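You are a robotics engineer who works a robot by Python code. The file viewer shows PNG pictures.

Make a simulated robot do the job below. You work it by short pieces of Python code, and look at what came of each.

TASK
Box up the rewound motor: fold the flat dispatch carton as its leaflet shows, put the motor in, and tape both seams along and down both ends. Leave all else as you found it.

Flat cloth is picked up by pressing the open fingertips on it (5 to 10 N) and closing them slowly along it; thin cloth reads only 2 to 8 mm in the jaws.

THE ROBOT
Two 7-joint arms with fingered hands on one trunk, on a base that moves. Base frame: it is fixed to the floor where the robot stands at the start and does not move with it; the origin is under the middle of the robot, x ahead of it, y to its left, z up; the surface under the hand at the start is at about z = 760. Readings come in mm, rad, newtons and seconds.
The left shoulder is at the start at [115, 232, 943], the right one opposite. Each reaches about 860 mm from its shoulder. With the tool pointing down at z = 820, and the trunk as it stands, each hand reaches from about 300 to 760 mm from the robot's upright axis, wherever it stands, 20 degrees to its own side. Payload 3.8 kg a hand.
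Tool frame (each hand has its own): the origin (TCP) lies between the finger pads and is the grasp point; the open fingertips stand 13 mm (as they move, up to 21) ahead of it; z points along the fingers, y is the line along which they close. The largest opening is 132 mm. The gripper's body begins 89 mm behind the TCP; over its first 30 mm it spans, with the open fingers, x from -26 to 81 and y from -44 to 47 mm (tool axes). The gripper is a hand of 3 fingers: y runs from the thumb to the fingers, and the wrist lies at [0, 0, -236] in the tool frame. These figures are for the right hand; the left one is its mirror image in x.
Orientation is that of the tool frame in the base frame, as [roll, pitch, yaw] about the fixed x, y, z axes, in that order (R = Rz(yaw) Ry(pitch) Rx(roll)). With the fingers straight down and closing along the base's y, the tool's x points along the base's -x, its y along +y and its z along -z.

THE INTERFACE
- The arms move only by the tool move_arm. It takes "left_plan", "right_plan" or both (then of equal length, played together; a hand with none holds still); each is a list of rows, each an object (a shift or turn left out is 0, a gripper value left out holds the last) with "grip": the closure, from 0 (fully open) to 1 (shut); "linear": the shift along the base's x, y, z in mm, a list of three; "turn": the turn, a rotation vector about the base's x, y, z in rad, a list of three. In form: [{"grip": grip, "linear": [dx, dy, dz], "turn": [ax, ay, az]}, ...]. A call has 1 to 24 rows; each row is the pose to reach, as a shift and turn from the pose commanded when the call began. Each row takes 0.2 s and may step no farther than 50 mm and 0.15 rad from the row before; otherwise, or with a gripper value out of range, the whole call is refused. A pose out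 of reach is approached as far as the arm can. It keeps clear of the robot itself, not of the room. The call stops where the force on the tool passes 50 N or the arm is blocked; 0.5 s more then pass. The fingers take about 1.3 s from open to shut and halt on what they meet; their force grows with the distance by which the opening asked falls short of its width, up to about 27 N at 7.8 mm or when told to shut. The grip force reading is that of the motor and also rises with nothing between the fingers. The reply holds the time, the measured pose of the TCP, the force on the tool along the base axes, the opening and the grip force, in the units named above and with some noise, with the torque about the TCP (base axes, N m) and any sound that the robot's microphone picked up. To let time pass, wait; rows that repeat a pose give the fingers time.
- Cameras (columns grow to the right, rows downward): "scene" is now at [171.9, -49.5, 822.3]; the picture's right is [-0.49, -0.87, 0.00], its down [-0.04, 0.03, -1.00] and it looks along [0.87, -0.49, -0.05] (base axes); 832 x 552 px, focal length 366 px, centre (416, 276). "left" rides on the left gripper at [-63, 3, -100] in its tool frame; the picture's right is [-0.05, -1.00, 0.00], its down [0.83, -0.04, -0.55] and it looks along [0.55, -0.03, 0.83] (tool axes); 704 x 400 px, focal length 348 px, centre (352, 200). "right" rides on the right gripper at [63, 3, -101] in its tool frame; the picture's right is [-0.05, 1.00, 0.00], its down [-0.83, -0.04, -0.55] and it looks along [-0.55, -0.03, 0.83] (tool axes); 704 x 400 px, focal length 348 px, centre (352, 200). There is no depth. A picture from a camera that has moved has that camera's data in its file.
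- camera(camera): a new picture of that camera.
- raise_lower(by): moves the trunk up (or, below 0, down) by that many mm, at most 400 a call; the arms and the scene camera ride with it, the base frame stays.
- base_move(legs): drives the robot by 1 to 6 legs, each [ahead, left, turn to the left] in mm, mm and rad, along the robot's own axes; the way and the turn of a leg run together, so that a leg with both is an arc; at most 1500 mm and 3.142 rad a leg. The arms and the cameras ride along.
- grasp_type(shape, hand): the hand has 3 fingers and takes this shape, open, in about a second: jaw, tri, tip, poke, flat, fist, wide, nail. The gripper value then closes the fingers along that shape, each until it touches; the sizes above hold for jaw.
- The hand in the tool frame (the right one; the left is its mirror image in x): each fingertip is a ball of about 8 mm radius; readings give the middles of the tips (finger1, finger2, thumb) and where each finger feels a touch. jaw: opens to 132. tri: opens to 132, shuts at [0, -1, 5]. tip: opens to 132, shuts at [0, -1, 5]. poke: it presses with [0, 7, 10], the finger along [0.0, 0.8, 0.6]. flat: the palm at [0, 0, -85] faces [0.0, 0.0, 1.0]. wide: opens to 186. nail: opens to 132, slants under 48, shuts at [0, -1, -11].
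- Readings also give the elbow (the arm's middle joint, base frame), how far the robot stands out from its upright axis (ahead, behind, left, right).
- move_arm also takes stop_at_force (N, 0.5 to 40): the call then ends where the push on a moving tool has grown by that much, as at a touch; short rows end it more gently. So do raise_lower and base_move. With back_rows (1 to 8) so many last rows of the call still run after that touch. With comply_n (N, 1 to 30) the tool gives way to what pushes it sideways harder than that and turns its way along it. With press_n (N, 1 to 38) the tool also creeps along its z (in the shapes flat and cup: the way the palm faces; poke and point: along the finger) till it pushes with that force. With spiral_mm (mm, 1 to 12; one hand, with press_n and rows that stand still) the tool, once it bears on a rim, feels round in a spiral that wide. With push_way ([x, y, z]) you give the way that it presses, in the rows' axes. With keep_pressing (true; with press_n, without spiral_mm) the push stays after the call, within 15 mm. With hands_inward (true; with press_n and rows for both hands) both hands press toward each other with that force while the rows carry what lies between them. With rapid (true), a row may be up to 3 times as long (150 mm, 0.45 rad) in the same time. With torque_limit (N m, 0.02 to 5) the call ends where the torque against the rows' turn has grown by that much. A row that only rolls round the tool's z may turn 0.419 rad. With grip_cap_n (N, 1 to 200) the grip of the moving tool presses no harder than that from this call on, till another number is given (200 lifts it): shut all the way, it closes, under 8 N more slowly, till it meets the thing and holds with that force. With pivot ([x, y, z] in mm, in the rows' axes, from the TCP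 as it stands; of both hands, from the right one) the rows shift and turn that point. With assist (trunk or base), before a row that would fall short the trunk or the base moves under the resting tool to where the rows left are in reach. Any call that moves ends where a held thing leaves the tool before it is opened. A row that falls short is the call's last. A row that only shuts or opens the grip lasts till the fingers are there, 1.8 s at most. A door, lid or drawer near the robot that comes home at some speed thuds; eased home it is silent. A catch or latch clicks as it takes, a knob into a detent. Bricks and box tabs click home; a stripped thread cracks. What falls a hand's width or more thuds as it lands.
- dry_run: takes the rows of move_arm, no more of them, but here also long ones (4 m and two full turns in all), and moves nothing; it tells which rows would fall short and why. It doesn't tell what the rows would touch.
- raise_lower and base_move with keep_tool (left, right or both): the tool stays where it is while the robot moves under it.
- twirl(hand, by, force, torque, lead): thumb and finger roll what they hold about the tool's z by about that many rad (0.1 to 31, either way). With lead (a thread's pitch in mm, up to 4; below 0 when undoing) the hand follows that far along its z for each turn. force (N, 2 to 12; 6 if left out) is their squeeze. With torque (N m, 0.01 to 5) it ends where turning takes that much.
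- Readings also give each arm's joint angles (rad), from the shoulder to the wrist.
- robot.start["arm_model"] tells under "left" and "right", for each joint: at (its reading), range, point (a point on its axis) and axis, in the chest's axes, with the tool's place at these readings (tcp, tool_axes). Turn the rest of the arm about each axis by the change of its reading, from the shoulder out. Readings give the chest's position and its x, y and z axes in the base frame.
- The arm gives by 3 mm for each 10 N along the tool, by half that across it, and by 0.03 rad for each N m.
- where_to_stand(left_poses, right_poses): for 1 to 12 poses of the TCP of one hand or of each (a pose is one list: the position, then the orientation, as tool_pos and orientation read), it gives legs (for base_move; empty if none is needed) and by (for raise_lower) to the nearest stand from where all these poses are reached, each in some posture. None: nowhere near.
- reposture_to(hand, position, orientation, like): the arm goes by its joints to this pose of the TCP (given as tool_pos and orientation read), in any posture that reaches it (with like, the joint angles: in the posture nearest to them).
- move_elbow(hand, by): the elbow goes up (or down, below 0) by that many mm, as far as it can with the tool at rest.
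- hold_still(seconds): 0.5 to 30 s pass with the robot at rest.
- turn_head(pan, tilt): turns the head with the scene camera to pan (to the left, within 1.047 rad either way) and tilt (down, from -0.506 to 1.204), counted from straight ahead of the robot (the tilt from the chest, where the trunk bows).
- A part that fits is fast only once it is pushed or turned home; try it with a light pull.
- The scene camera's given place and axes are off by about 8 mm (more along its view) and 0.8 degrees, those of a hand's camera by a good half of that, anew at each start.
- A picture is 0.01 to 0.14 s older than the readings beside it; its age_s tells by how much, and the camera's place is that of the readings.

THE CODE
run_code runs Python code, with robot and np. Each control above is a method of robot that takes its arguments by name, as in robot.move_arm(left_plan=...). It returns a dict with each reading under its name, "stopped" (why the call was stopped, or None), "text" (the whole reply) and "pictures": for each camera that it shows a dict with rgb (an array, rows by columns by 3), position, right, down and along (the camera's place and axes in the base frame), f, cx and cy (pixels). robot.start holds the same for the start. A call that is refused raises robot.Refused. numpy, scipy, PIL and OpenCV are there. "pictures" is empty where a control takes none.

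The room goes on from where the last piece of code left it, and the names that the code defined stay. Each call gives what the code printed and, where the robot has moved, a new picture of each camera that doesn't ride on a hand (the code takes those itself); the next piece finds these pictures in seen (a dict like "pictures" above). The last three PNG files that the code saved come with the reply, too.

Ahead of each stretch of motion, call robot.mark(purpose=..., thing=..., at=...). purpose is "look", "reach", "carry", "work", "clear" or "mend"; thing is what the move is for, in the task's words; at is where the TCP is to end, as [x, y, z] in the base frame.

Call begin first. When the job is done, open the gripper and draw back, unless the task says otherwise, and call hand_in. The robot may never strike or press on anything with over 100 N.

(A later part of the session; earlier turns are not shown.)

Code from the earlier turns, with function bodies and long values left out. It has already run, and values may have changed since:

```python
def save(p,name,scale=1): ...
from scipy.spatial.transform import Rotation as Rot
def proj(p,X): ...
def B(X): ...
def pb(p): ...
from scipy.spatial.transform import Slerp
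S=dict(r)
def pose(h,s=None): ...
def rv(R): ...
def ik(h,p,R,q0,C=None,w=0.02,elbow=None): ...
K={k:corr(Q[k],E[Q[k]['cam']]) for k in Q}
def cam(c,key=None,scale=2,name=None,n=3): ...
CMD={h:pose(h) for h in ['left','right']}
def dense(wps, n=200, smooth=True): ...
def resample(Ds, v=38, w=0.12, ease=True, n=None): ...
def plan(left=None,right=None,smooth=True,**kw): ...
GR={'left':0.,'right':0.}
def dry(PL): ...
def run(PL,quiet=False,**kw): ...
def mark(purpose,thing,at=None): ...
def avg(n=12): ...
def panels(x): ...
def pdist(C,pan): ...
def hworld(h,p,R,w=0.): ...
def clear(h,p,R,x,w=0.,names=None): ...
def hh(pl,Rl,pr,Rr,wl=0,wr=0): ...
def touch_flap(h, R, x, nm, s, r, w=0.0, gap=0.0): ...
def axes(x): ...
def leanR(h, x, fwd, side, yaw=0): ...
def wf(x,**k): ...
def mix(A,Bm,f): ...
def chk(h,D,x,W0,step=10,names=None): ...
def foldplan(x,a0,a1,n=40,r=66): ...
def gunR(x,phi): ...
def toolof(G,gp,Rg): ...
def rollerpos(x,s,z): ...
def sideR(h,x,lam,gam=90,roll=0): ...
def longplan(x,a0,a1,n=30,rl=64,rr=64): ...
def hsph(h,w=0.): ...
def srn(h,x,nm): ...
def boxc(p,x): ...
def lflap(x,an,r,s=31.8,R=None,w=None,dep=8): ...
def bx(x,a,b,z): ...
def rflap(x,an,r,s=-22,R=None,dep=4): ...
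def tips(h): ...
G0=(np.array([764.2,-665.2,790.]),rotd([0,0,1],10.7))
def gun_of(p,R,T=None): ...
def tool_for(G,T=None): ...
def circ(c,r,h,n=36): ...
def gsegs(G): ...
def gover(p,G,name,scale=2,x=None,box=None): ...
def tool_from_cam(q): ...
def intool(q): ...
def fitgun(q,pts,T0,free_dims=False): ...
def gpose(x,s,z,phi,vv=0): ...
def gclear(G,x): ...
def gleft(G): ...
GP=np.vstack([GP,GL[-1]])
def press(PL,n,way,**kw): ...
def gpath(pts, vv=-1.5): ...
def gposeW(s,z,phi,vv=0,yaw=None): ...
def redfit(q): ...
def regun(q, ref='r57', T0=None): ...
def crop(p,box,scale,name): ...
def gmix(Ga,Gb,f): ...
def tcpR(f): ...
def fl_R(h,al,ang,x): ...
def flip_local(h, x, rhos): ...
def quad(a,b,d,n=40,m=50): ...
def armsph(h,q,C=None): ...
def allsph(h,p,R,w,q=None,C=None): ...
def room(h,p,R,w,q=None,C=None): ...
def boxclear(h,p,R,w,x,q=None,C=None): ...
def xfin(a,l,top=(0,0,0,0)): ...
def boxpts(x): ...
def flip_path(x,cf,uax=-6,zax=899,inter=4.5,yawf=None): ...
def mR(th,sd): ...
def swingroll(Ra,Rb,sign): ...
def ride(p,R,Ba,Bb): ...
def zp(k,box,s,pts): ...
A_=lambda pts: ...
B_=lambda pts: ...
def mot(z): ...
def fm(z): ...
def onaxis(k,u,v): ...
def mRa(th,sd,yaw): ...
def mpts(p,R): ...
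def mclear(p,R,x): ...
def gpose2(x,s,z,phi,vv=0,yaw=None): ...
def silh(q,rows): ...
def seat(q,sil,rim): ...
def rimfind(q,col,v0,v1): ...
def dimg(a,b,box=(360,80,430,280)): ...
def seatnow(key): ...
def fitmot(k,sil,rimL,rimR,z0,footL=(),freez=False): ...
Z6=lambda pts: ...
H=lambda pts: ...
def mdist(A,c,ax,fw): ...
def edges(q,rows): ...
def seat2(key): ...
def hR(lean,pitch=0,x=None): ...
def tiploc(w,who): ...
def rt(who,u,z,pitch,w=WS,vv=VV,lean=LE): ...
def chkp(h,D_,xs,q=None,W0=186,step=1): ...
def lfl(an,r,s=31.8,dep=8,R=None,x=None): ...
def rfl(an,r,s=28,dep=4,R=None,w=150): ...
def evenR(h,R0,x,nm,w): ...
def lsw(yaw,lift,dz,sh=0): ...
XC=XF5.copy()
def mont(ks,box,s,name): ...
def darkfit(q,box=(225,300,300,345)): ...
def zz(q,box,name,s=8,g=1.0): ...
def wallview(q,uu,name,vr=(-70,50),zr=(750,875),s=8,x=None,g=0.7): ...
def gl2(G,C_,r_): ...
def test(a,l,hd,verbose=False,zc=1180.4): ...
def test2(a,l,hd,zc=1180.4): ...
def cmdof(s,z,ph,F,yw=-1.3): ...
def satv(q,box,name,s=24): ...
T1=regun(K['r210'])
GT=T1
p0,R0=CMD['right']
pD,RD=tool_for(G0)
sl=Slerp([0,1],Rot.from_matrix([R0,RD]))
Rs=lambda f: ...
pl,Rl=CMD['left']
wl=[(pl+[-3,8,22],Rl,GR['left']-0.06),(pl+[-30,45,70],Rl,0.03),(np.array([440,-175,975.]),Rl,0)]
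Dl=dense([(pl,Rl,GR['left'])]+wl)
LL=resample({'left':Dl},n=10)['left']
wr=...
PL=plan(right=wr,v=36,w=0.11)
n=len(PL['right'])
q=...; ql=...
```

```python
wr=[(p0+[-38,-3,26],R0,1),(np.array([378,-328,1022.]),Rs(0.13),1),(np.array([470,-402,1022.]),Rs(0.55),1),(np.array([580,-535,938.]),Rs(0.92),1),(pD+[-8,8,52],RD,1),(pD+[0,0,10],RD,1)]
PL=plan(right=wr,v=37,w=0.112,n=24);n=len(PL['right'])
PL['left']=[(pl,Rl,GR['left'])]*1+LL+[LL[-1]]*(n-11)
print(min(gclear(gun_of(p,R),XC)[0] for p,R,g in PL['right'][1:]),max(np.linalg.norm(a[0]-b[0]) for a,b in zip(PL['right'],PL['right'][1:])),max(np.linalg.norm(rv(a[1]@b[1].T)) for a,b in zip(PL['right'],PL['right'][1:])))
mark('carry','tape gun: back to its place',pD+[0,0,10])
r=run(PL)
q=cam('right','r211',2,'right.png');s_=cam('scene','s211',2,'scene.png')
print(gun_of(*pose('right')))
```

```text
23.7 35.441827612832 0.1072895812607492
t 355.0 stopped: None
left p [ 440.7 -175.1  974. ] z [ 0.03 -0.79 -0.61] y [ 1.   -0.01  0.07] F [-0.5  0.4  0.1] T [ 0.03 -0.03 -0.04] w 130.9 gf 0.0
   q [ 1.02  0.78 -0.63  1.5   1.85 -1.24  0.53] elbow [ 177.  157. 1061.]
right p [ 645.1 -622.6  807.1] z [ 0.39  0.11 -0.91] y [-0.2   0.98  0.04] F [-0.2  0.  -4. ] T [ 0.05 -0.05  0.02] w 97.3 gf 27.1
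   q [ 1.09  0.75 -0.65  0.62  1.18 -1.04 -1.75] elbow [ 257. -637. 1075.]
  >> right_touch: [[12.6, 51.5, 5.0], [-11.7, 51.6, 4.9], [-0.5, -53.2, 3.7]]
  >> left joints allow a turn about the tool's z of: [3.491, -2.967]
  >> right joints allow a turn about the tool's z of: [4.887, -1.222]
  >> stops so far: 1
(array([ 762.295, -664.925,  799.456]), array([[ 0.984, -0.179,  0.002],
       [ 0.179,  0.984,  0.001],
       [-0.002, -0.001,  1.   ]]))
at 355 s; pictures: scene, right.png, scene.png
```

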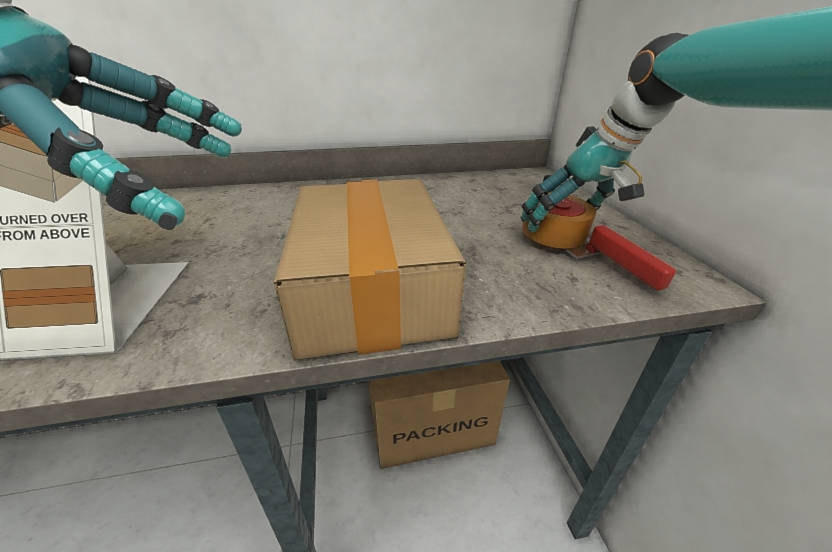

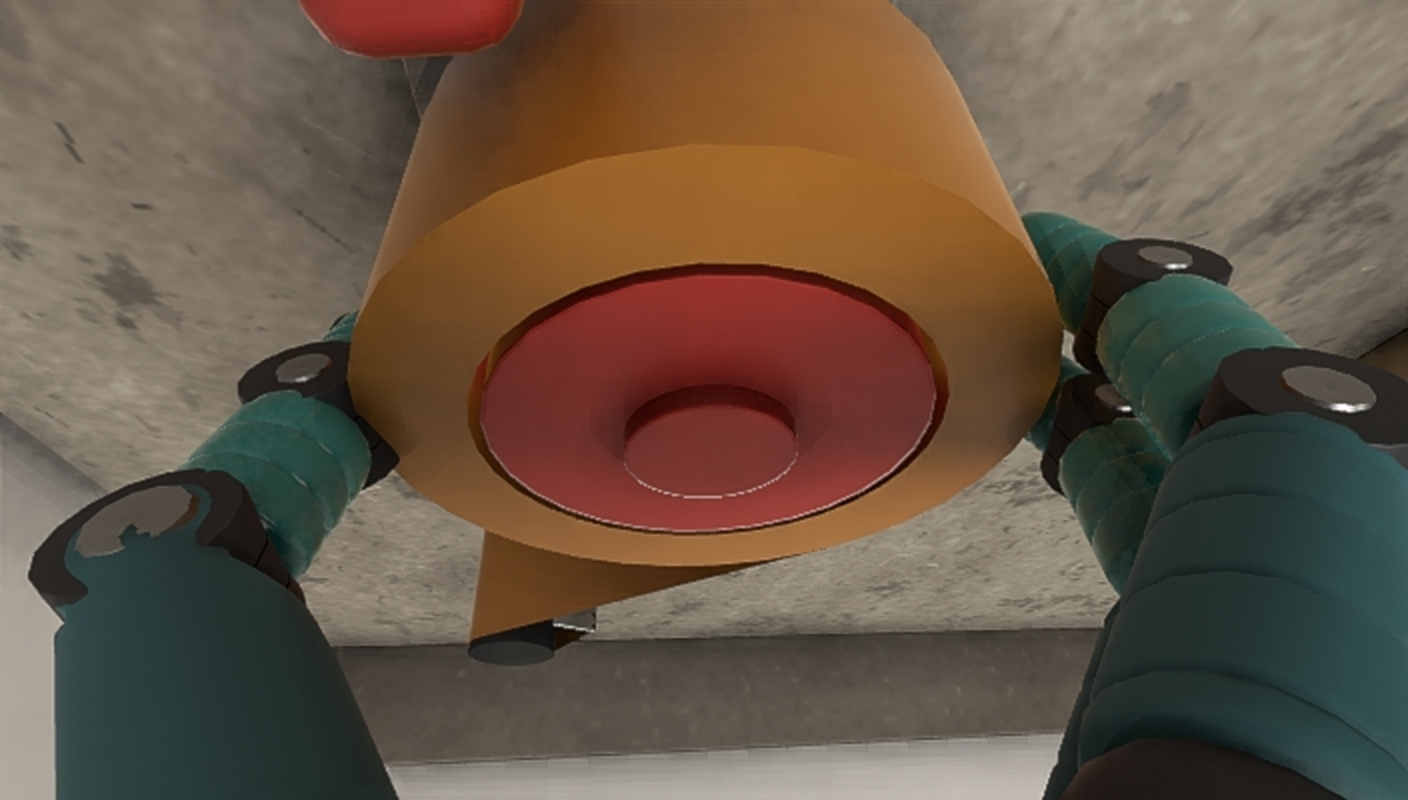

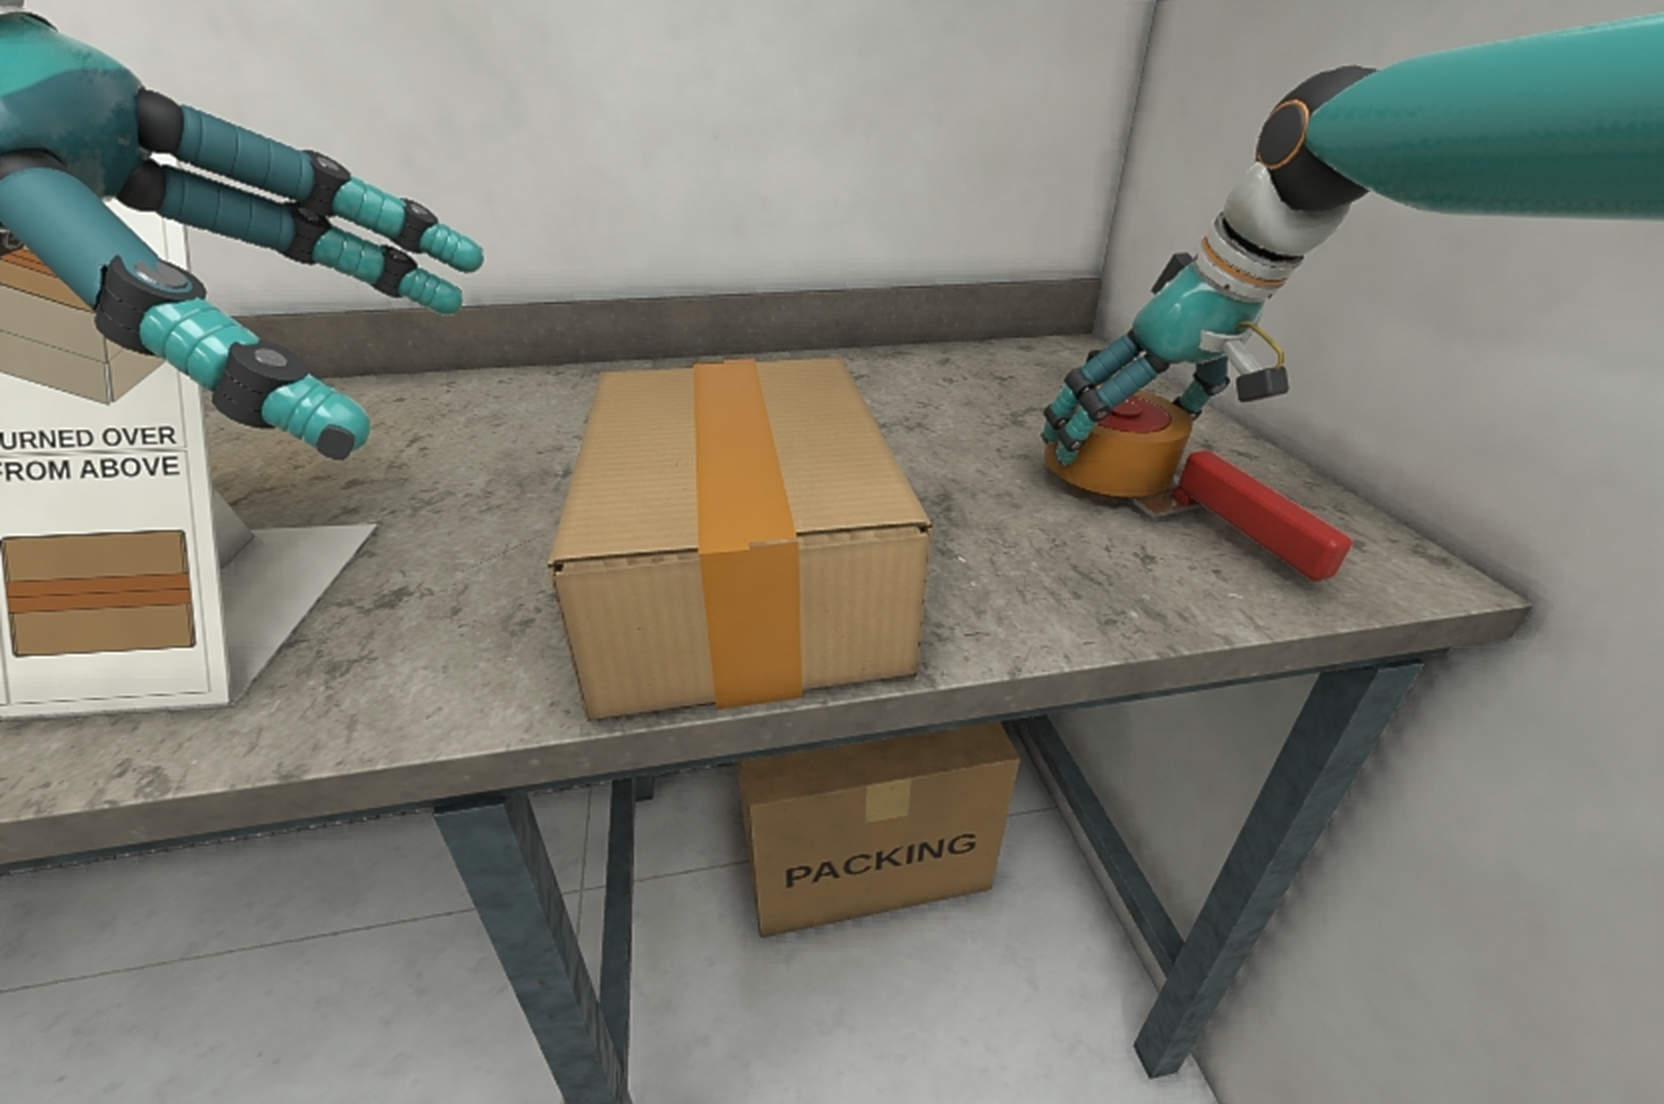

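```python
K['r211']['dark']=(234,279,332)
GT=regun(K['r211']);pD,RD=tool_for(G0);print(pD.round(1),RD[:,2].round(2),np.degrees(np.linalg.norm(rv(RD@CMD['right'][1].T))).round(1),gclear(gun_of(*pose('right')),XC))
PL=plan(right=[(pD+[0,0,6],RD,1),(pD+[0,0,-1.5],RD,1)],v=5,w=0.035);print(len(PL['right']));dry(PL)
mark('carry','tape gun: set it down at its place',pD)
r=run(PL,stop_at_force=7)
print(gun_of(*pose('right')))
```

```text
seat [ 0.6 -1.   1.9  2.1 -4.9 -0. ] res [-0.5  0.5 -0.1  0.1  0.2  0.1  0.1] roller [-98.7 -62.9  43.3]
[ 646.4 -624.9  797.9] [ 0.34  0.1  -0.93] 3.4 (170.1, 7, 126)
5
DRY 5 rows: every row is in reach
right fingertips at the last pose, as now bent (base frame): [[383.0, -753.0, 790.0], [405.0, -757.0, 799.0], [375.0, -869.0, 791.0]]
t 356.4 stopped: None
left p [ 440.7 -174.9  974.1] z [ 0.03 -0.79 -0.61] y [ 1.   -0.01  0.07] F [ 1.  -0.1 -0.1] T [ 0.03 -0.01  0.01] w 130.9 gf 0.0
   q [ 1.02  0.78 -0.64  1.5   1.85 -1.24  0.53] elbow [ 177.  157. 1061.]
right p [ 645.3 -623.5  797.3] z [ 0.34  0.1  -0.93] y [-0.2   0.98  0.03] F [-1.1  0.6 -2.8] T [-0.04 -0.03  0.  ] w 97.3 gf 27.1
   q [ 1.17  0.68 -0.65  0.41  1.19 -1.05 -1.86] elbow [ 270. -609. 1083.]
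  >> right_touch: [[12.4, 51.4, 4.7], [-12.4, 51.5, 4.5], [-0.3, -54.4, 3.8]]
  >> right joints allow a turn about the tool's z of: [5.061, -1.047]
  >> stops so far: 1
(array([ 763.173, -663.708,  790.092]), array([[ 0.982, -0.186, -0.005],
       [ 0.186,  0.983,  0.003],
       [ 0.004, -0.004,  1.   ]]))
at 356 s; pictures: scene
```

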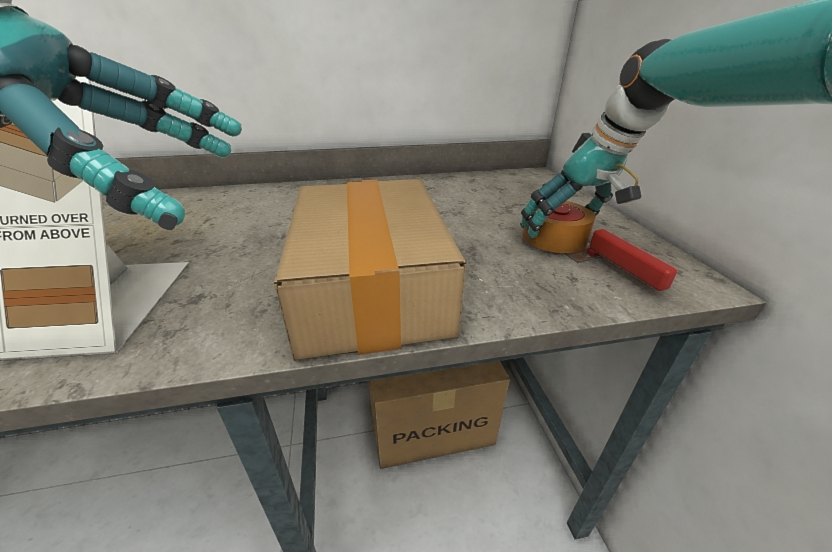

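```python
p1,R1=CMD['right'];go=1-136/186
pe=np.array([540,-575,950.])
q=np.array(S['right_joint angles'])
wp=[(p1-R1[:,2]*52,R1,go),(pe,R1,0)]
D=dense([(p1+[0,0,-1.2],R1,go)]+wp);L=resample({'right':D},v=30)['right']
for p,R,g in L:
    q,e=ik('right',p,R,q);print(p.round(),round(g,2),room('right',p,R,186*(1-g),q)['wall'],round(e,1))
mark('clear','tape gun: let go and draw back',pe)
r=run({'right':[(p1+[0,0,-1.2],R1,1),(p1+[0,0,-1.2],R1,go),(p1+[0,0,-1.2],R1,go)]},quiet=True)
print(r['stopped'],S['right_gripper_width'],B(S['right_force']).round(1),[l for l in r['text'].split('\n') if 'heard' in l or 'touch' in l])
if not r['stopped'] and S['right_gripper_width']>125:
    r=run({'right':L})
s_=cam('scene','s212',2,'scene.png');q=cam('right','r212',2,'right.png');q=cam('left','l212',2,'left.png')
```

```text
[ 643. -627.  808.] 0.27 109 0.0
[ 635. -630.  831.] 0.27 107 0.0
[ 623. -630.  856.] 0.25 92 0.0
[ 609. -626.  879.] 0.19 73 0.0
[ 593. -617.  900.] 0.14 57 0.0
[ 577. -606.  919.] 0.09 45 0.0
[ 559. -592.  936.] 0.05 35 0.0
[ 546. -581.  945.] 0.01 31 0.0
[ 540. -575.  950.] 0.0 28 0.0
None 133.4 [-0.1 -0.   0.1] []
t 360.2 stopped: None
left p [ 440.4 -175.   973.9] z [ 0.03 -0.79 -0.61] y [ 1.   -0.01  0.07] F [-0.3  0.7 -0.4] T [-0.03  0.01 -0.01] w 130.9 gf 0.0
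   q [ 1.02  0.78 -0.63  1.5   1.85 -1.24  0.53] elbow [ 177.  157. 1061.]
right p [ 539.3 -574.4  950.5] z [ 0.34  0.1  -0.93] y [-0.19  0.98  0.03] F [ 0.  -0.3 -1. ] T [ 0.   -0.04  0.01] w 185.0 gf 0.1
   q [ 0.97  1.13 -0.6   1.56  1.23 -1.43 -1.16] elbow [ 197. -740. 1117.]
  >> right joints allow a turn about the tool's z of: [4.712, -1.745]
  >> stops so far: 1
at 360 s; pictures: scene, scene.png, right.png, left.png
```

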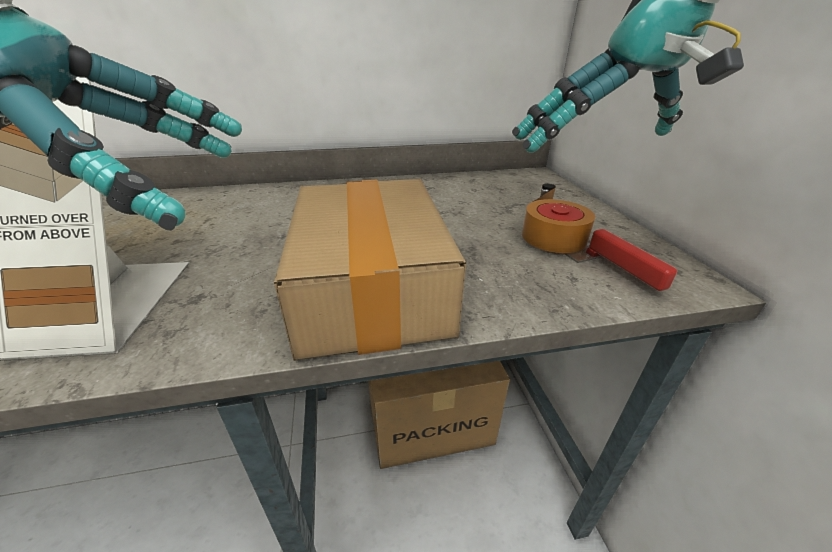

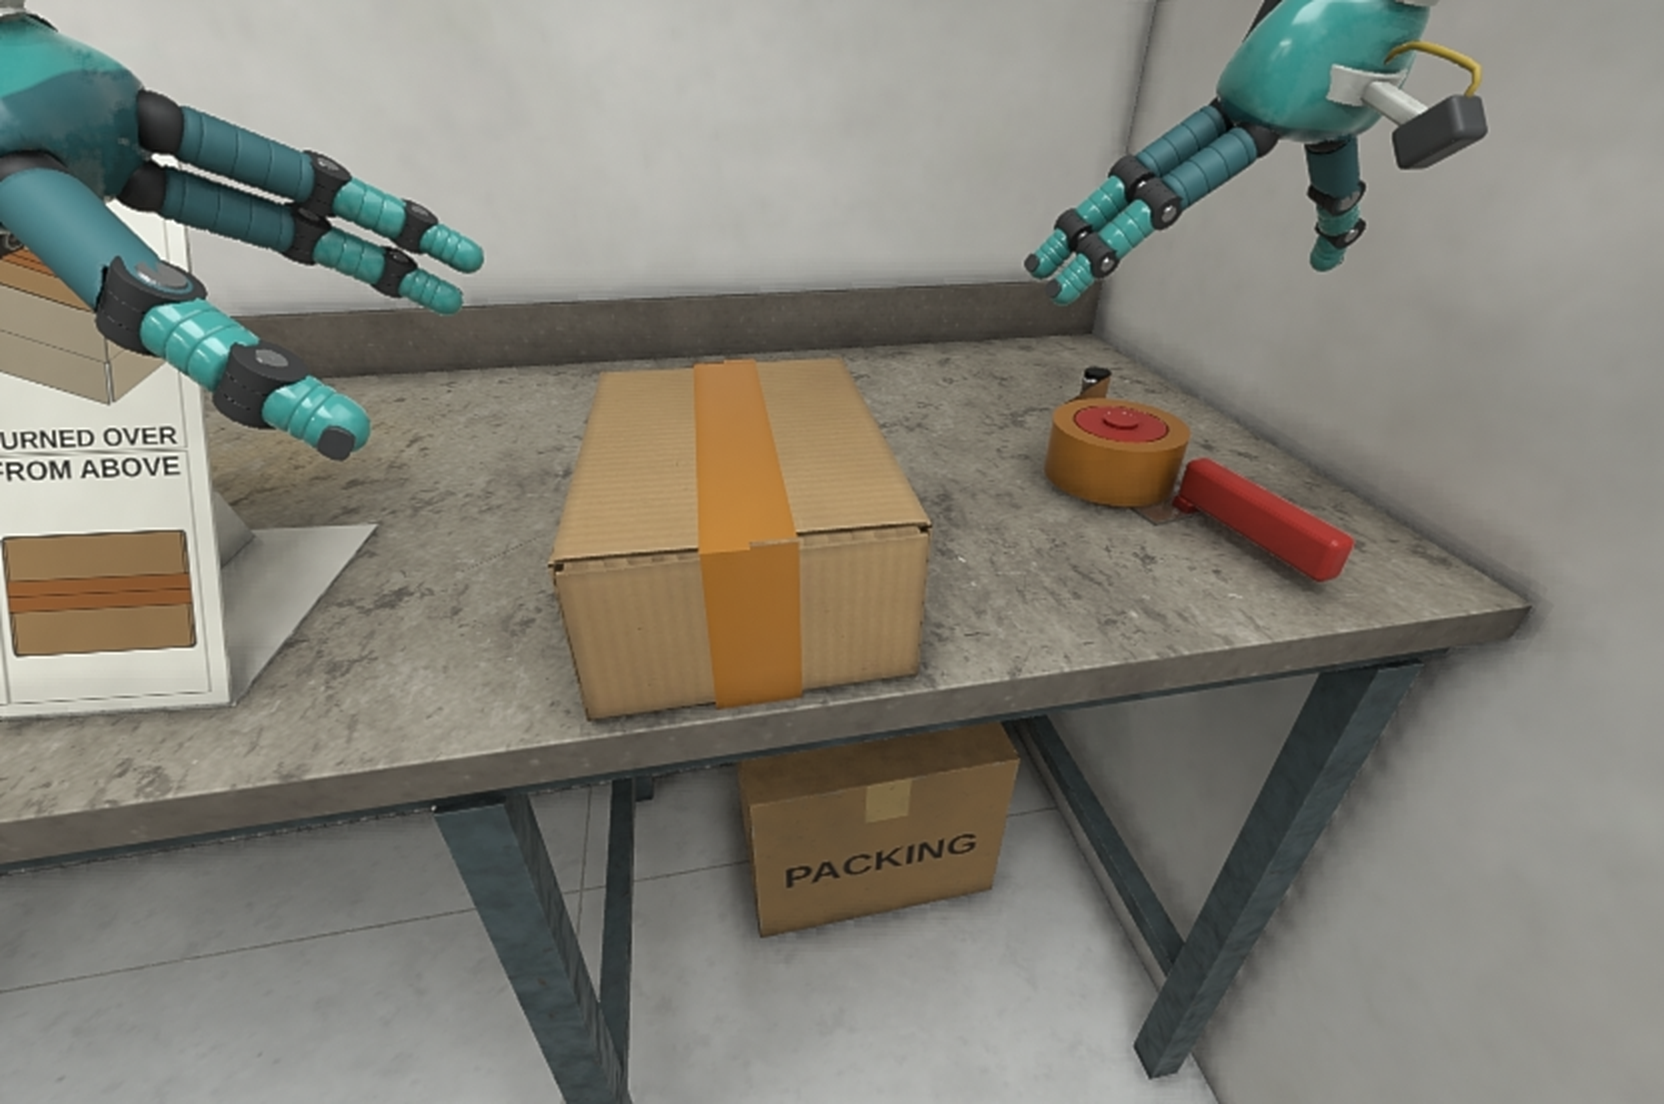

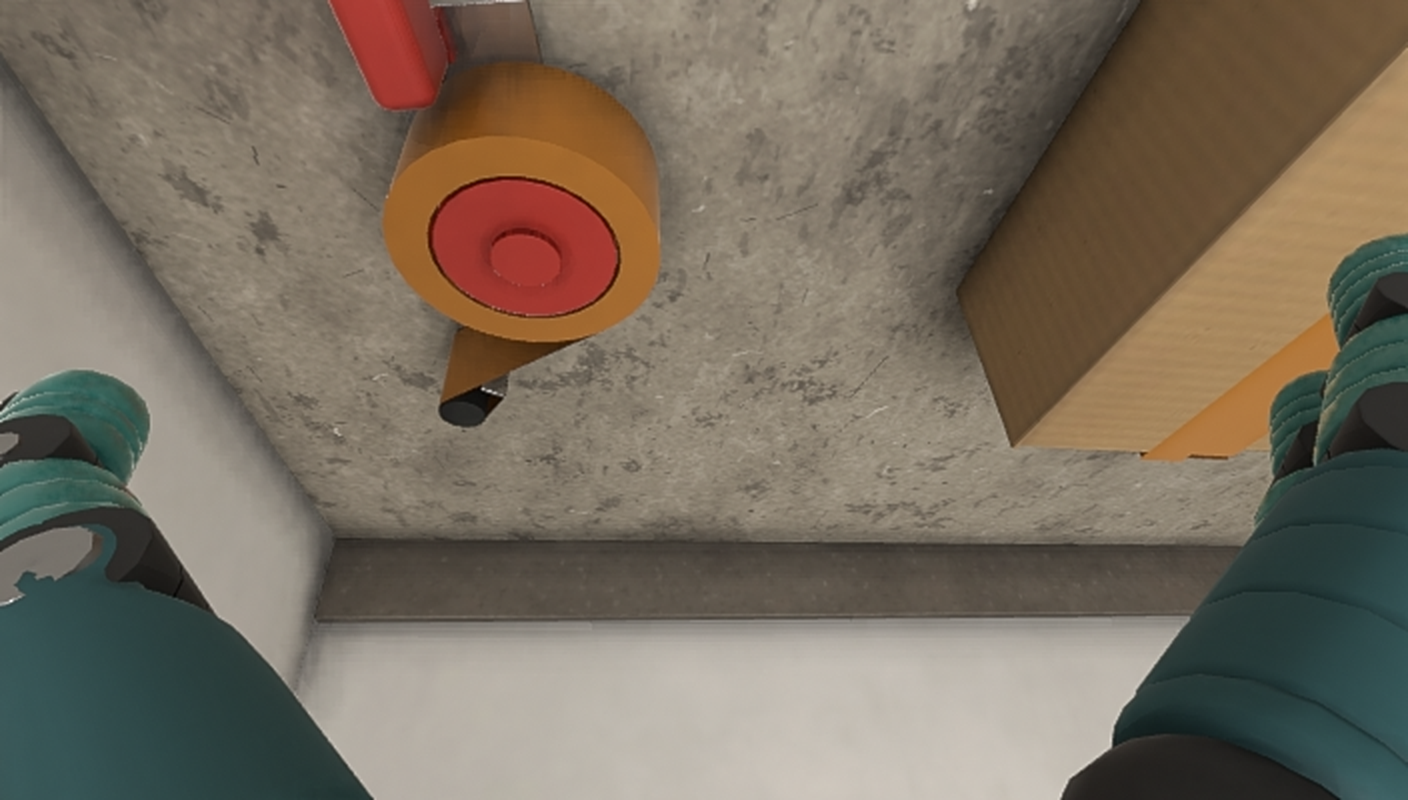

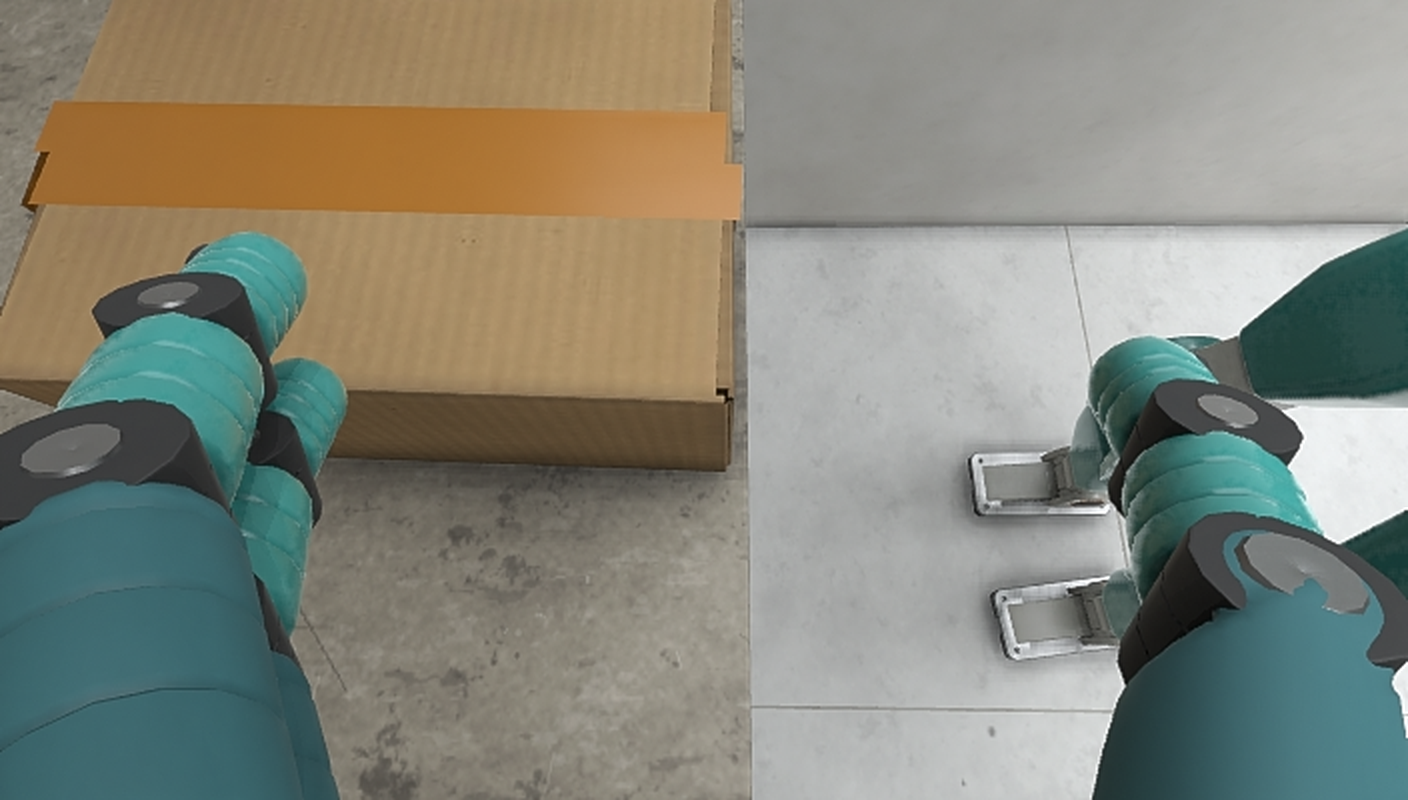

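```python
gover(K['s212'],G0,'a.png',4,box=(490,160,720,320))
best=[]
c=np.array([575,60,900.])
for k,p in K.items():
    try:
        d=c-p['position'];z=d@p['along']
        if z>50:
            uv=proj(p,c[None])[0];h,w=p['rgb'].shape[:2]
            if 0.2*w<uv[0]<0.8*w and 0.2*h<uv[1]<0.8*h: best.append((round(z),k,uv.round().tolist(),p['position'].round().tolist()))
    except Exception as e: pass
print(sorted(best)[:12])
k=sorted(best)[0][1];save(K[k],'b.png',2)
save(pb(robot.start['pictures']['scene']),'c.png',2)
```

```text
[(365, 's2', [626.0, 311.0], [191.0, 82.0, 1074.0]), (386, 'scene', [316.0, 182.0], [173.0, 10.0, 824.0]), (388, 's3', [265.0, 341.0], [195.0, 5.0, 1084.0]), (529, 'r209', [369.0, 80.0], [234.0, -384.0, 904.0]), (532, 'r208', [348.0, 85.0], [233.0, -383.0, 936.0]), (575, 'r108', [289.0, 225.0], [555.0, -524.0, 850.0]), (586, 'r107', [321.0, 181.0], [540.0, -528.0, 910.0]), (659, 'right3', [482.0, 108.0], [194.0, -337.0, 1372.0])]
at 360 s; pictures: a.png, b.png, c.png
```

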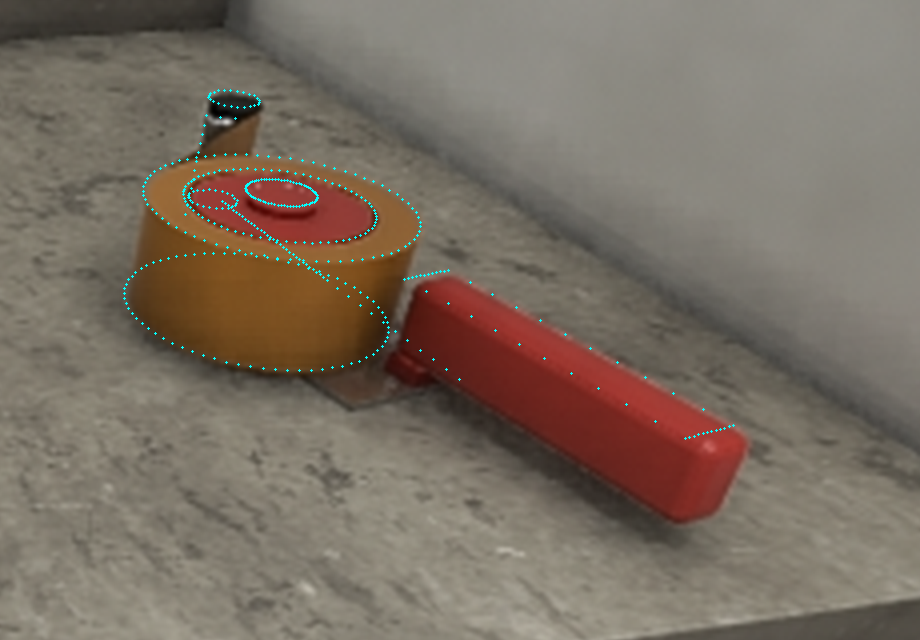

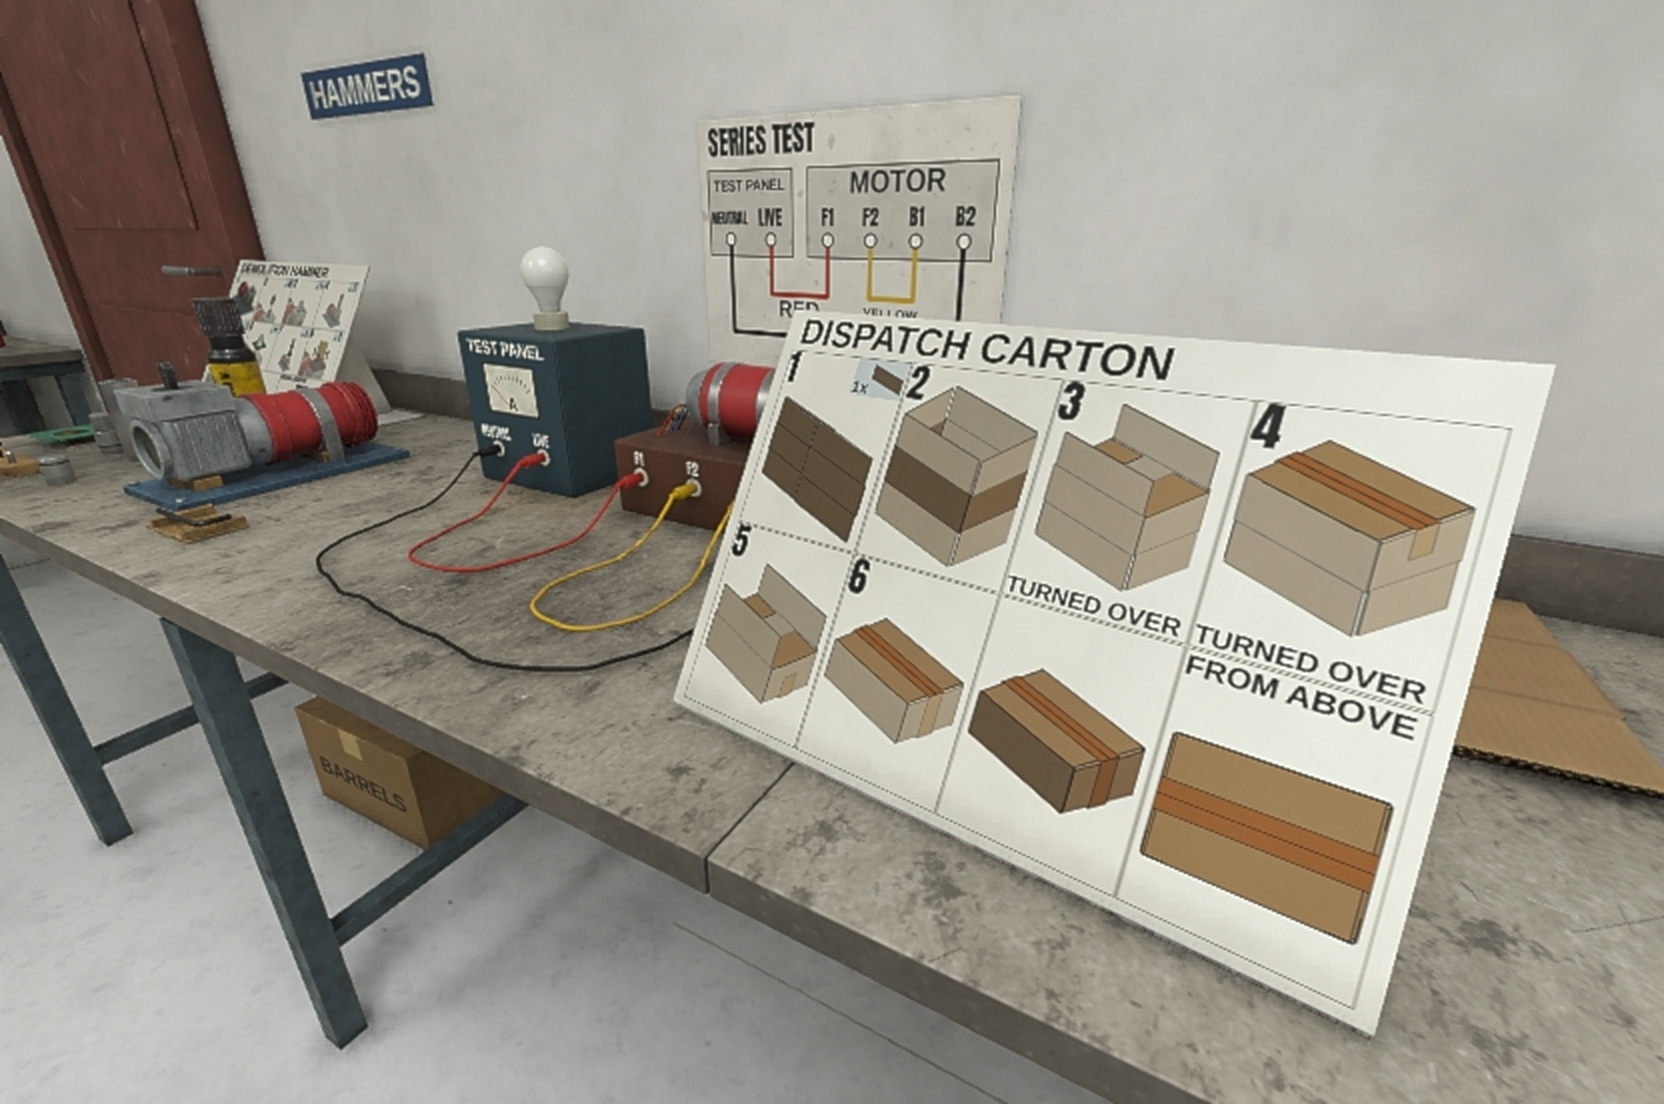

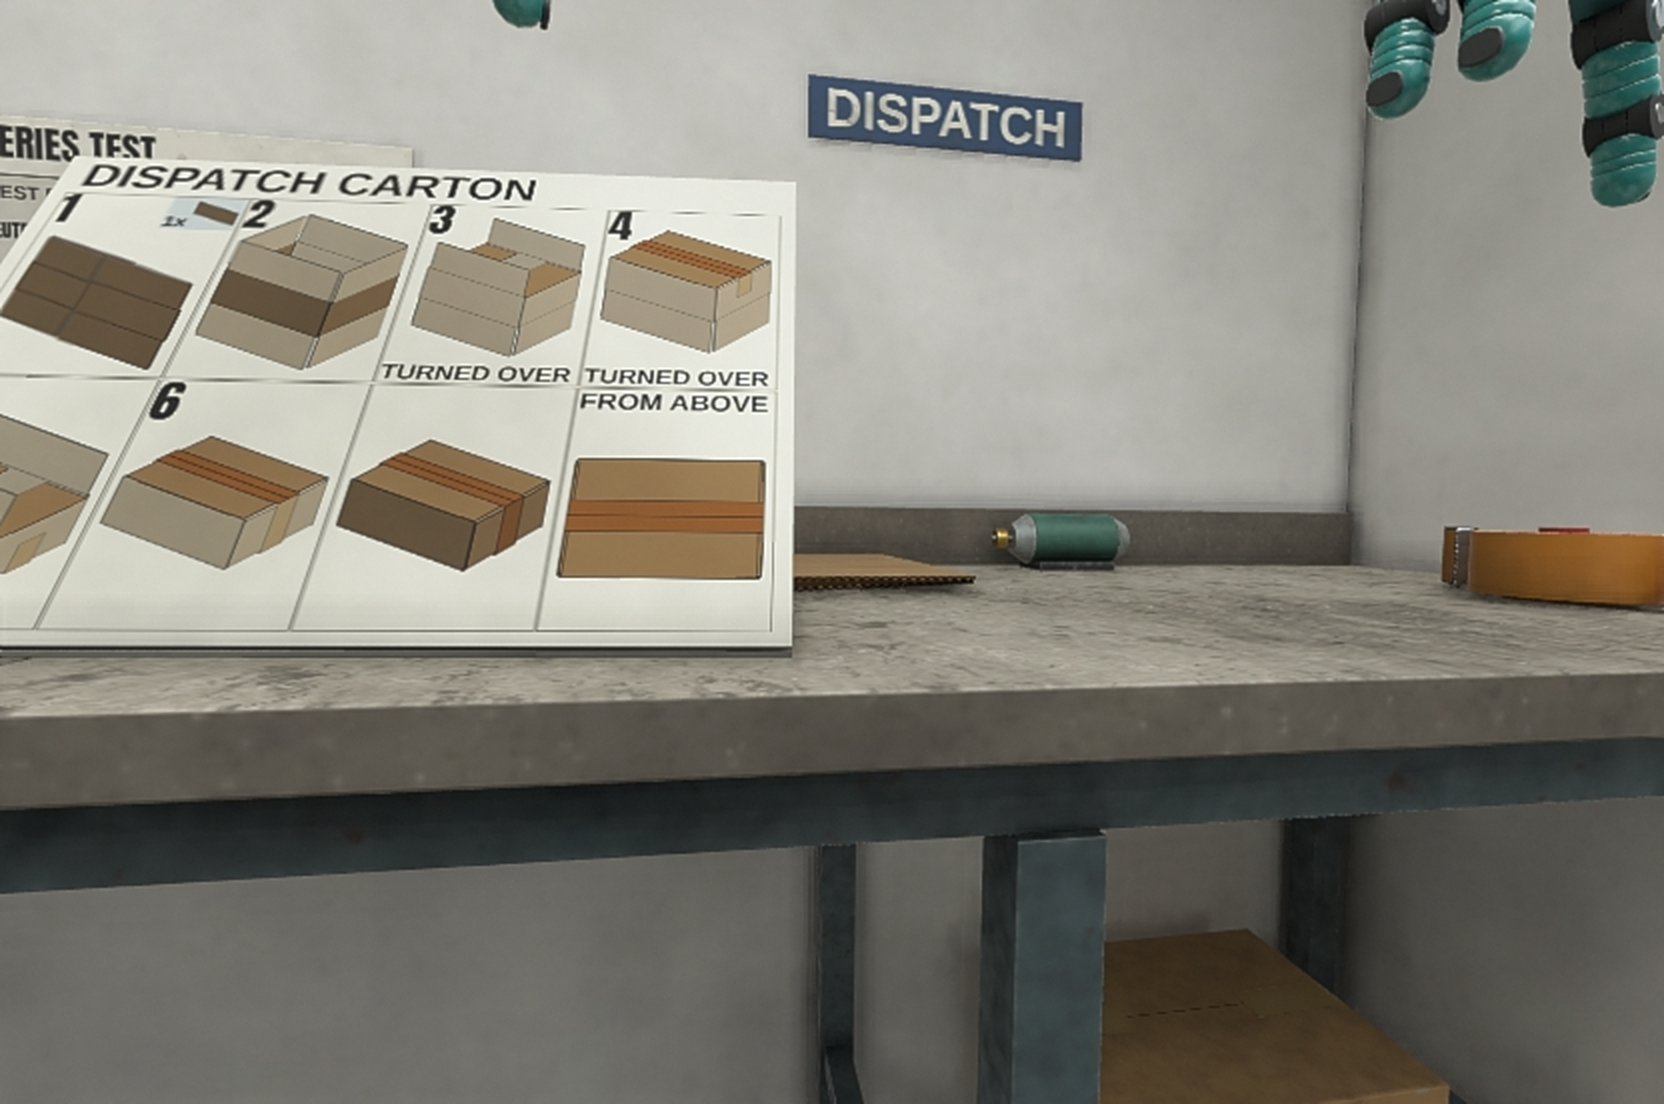

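Request:
hand_in()

```text
Handed in.
```

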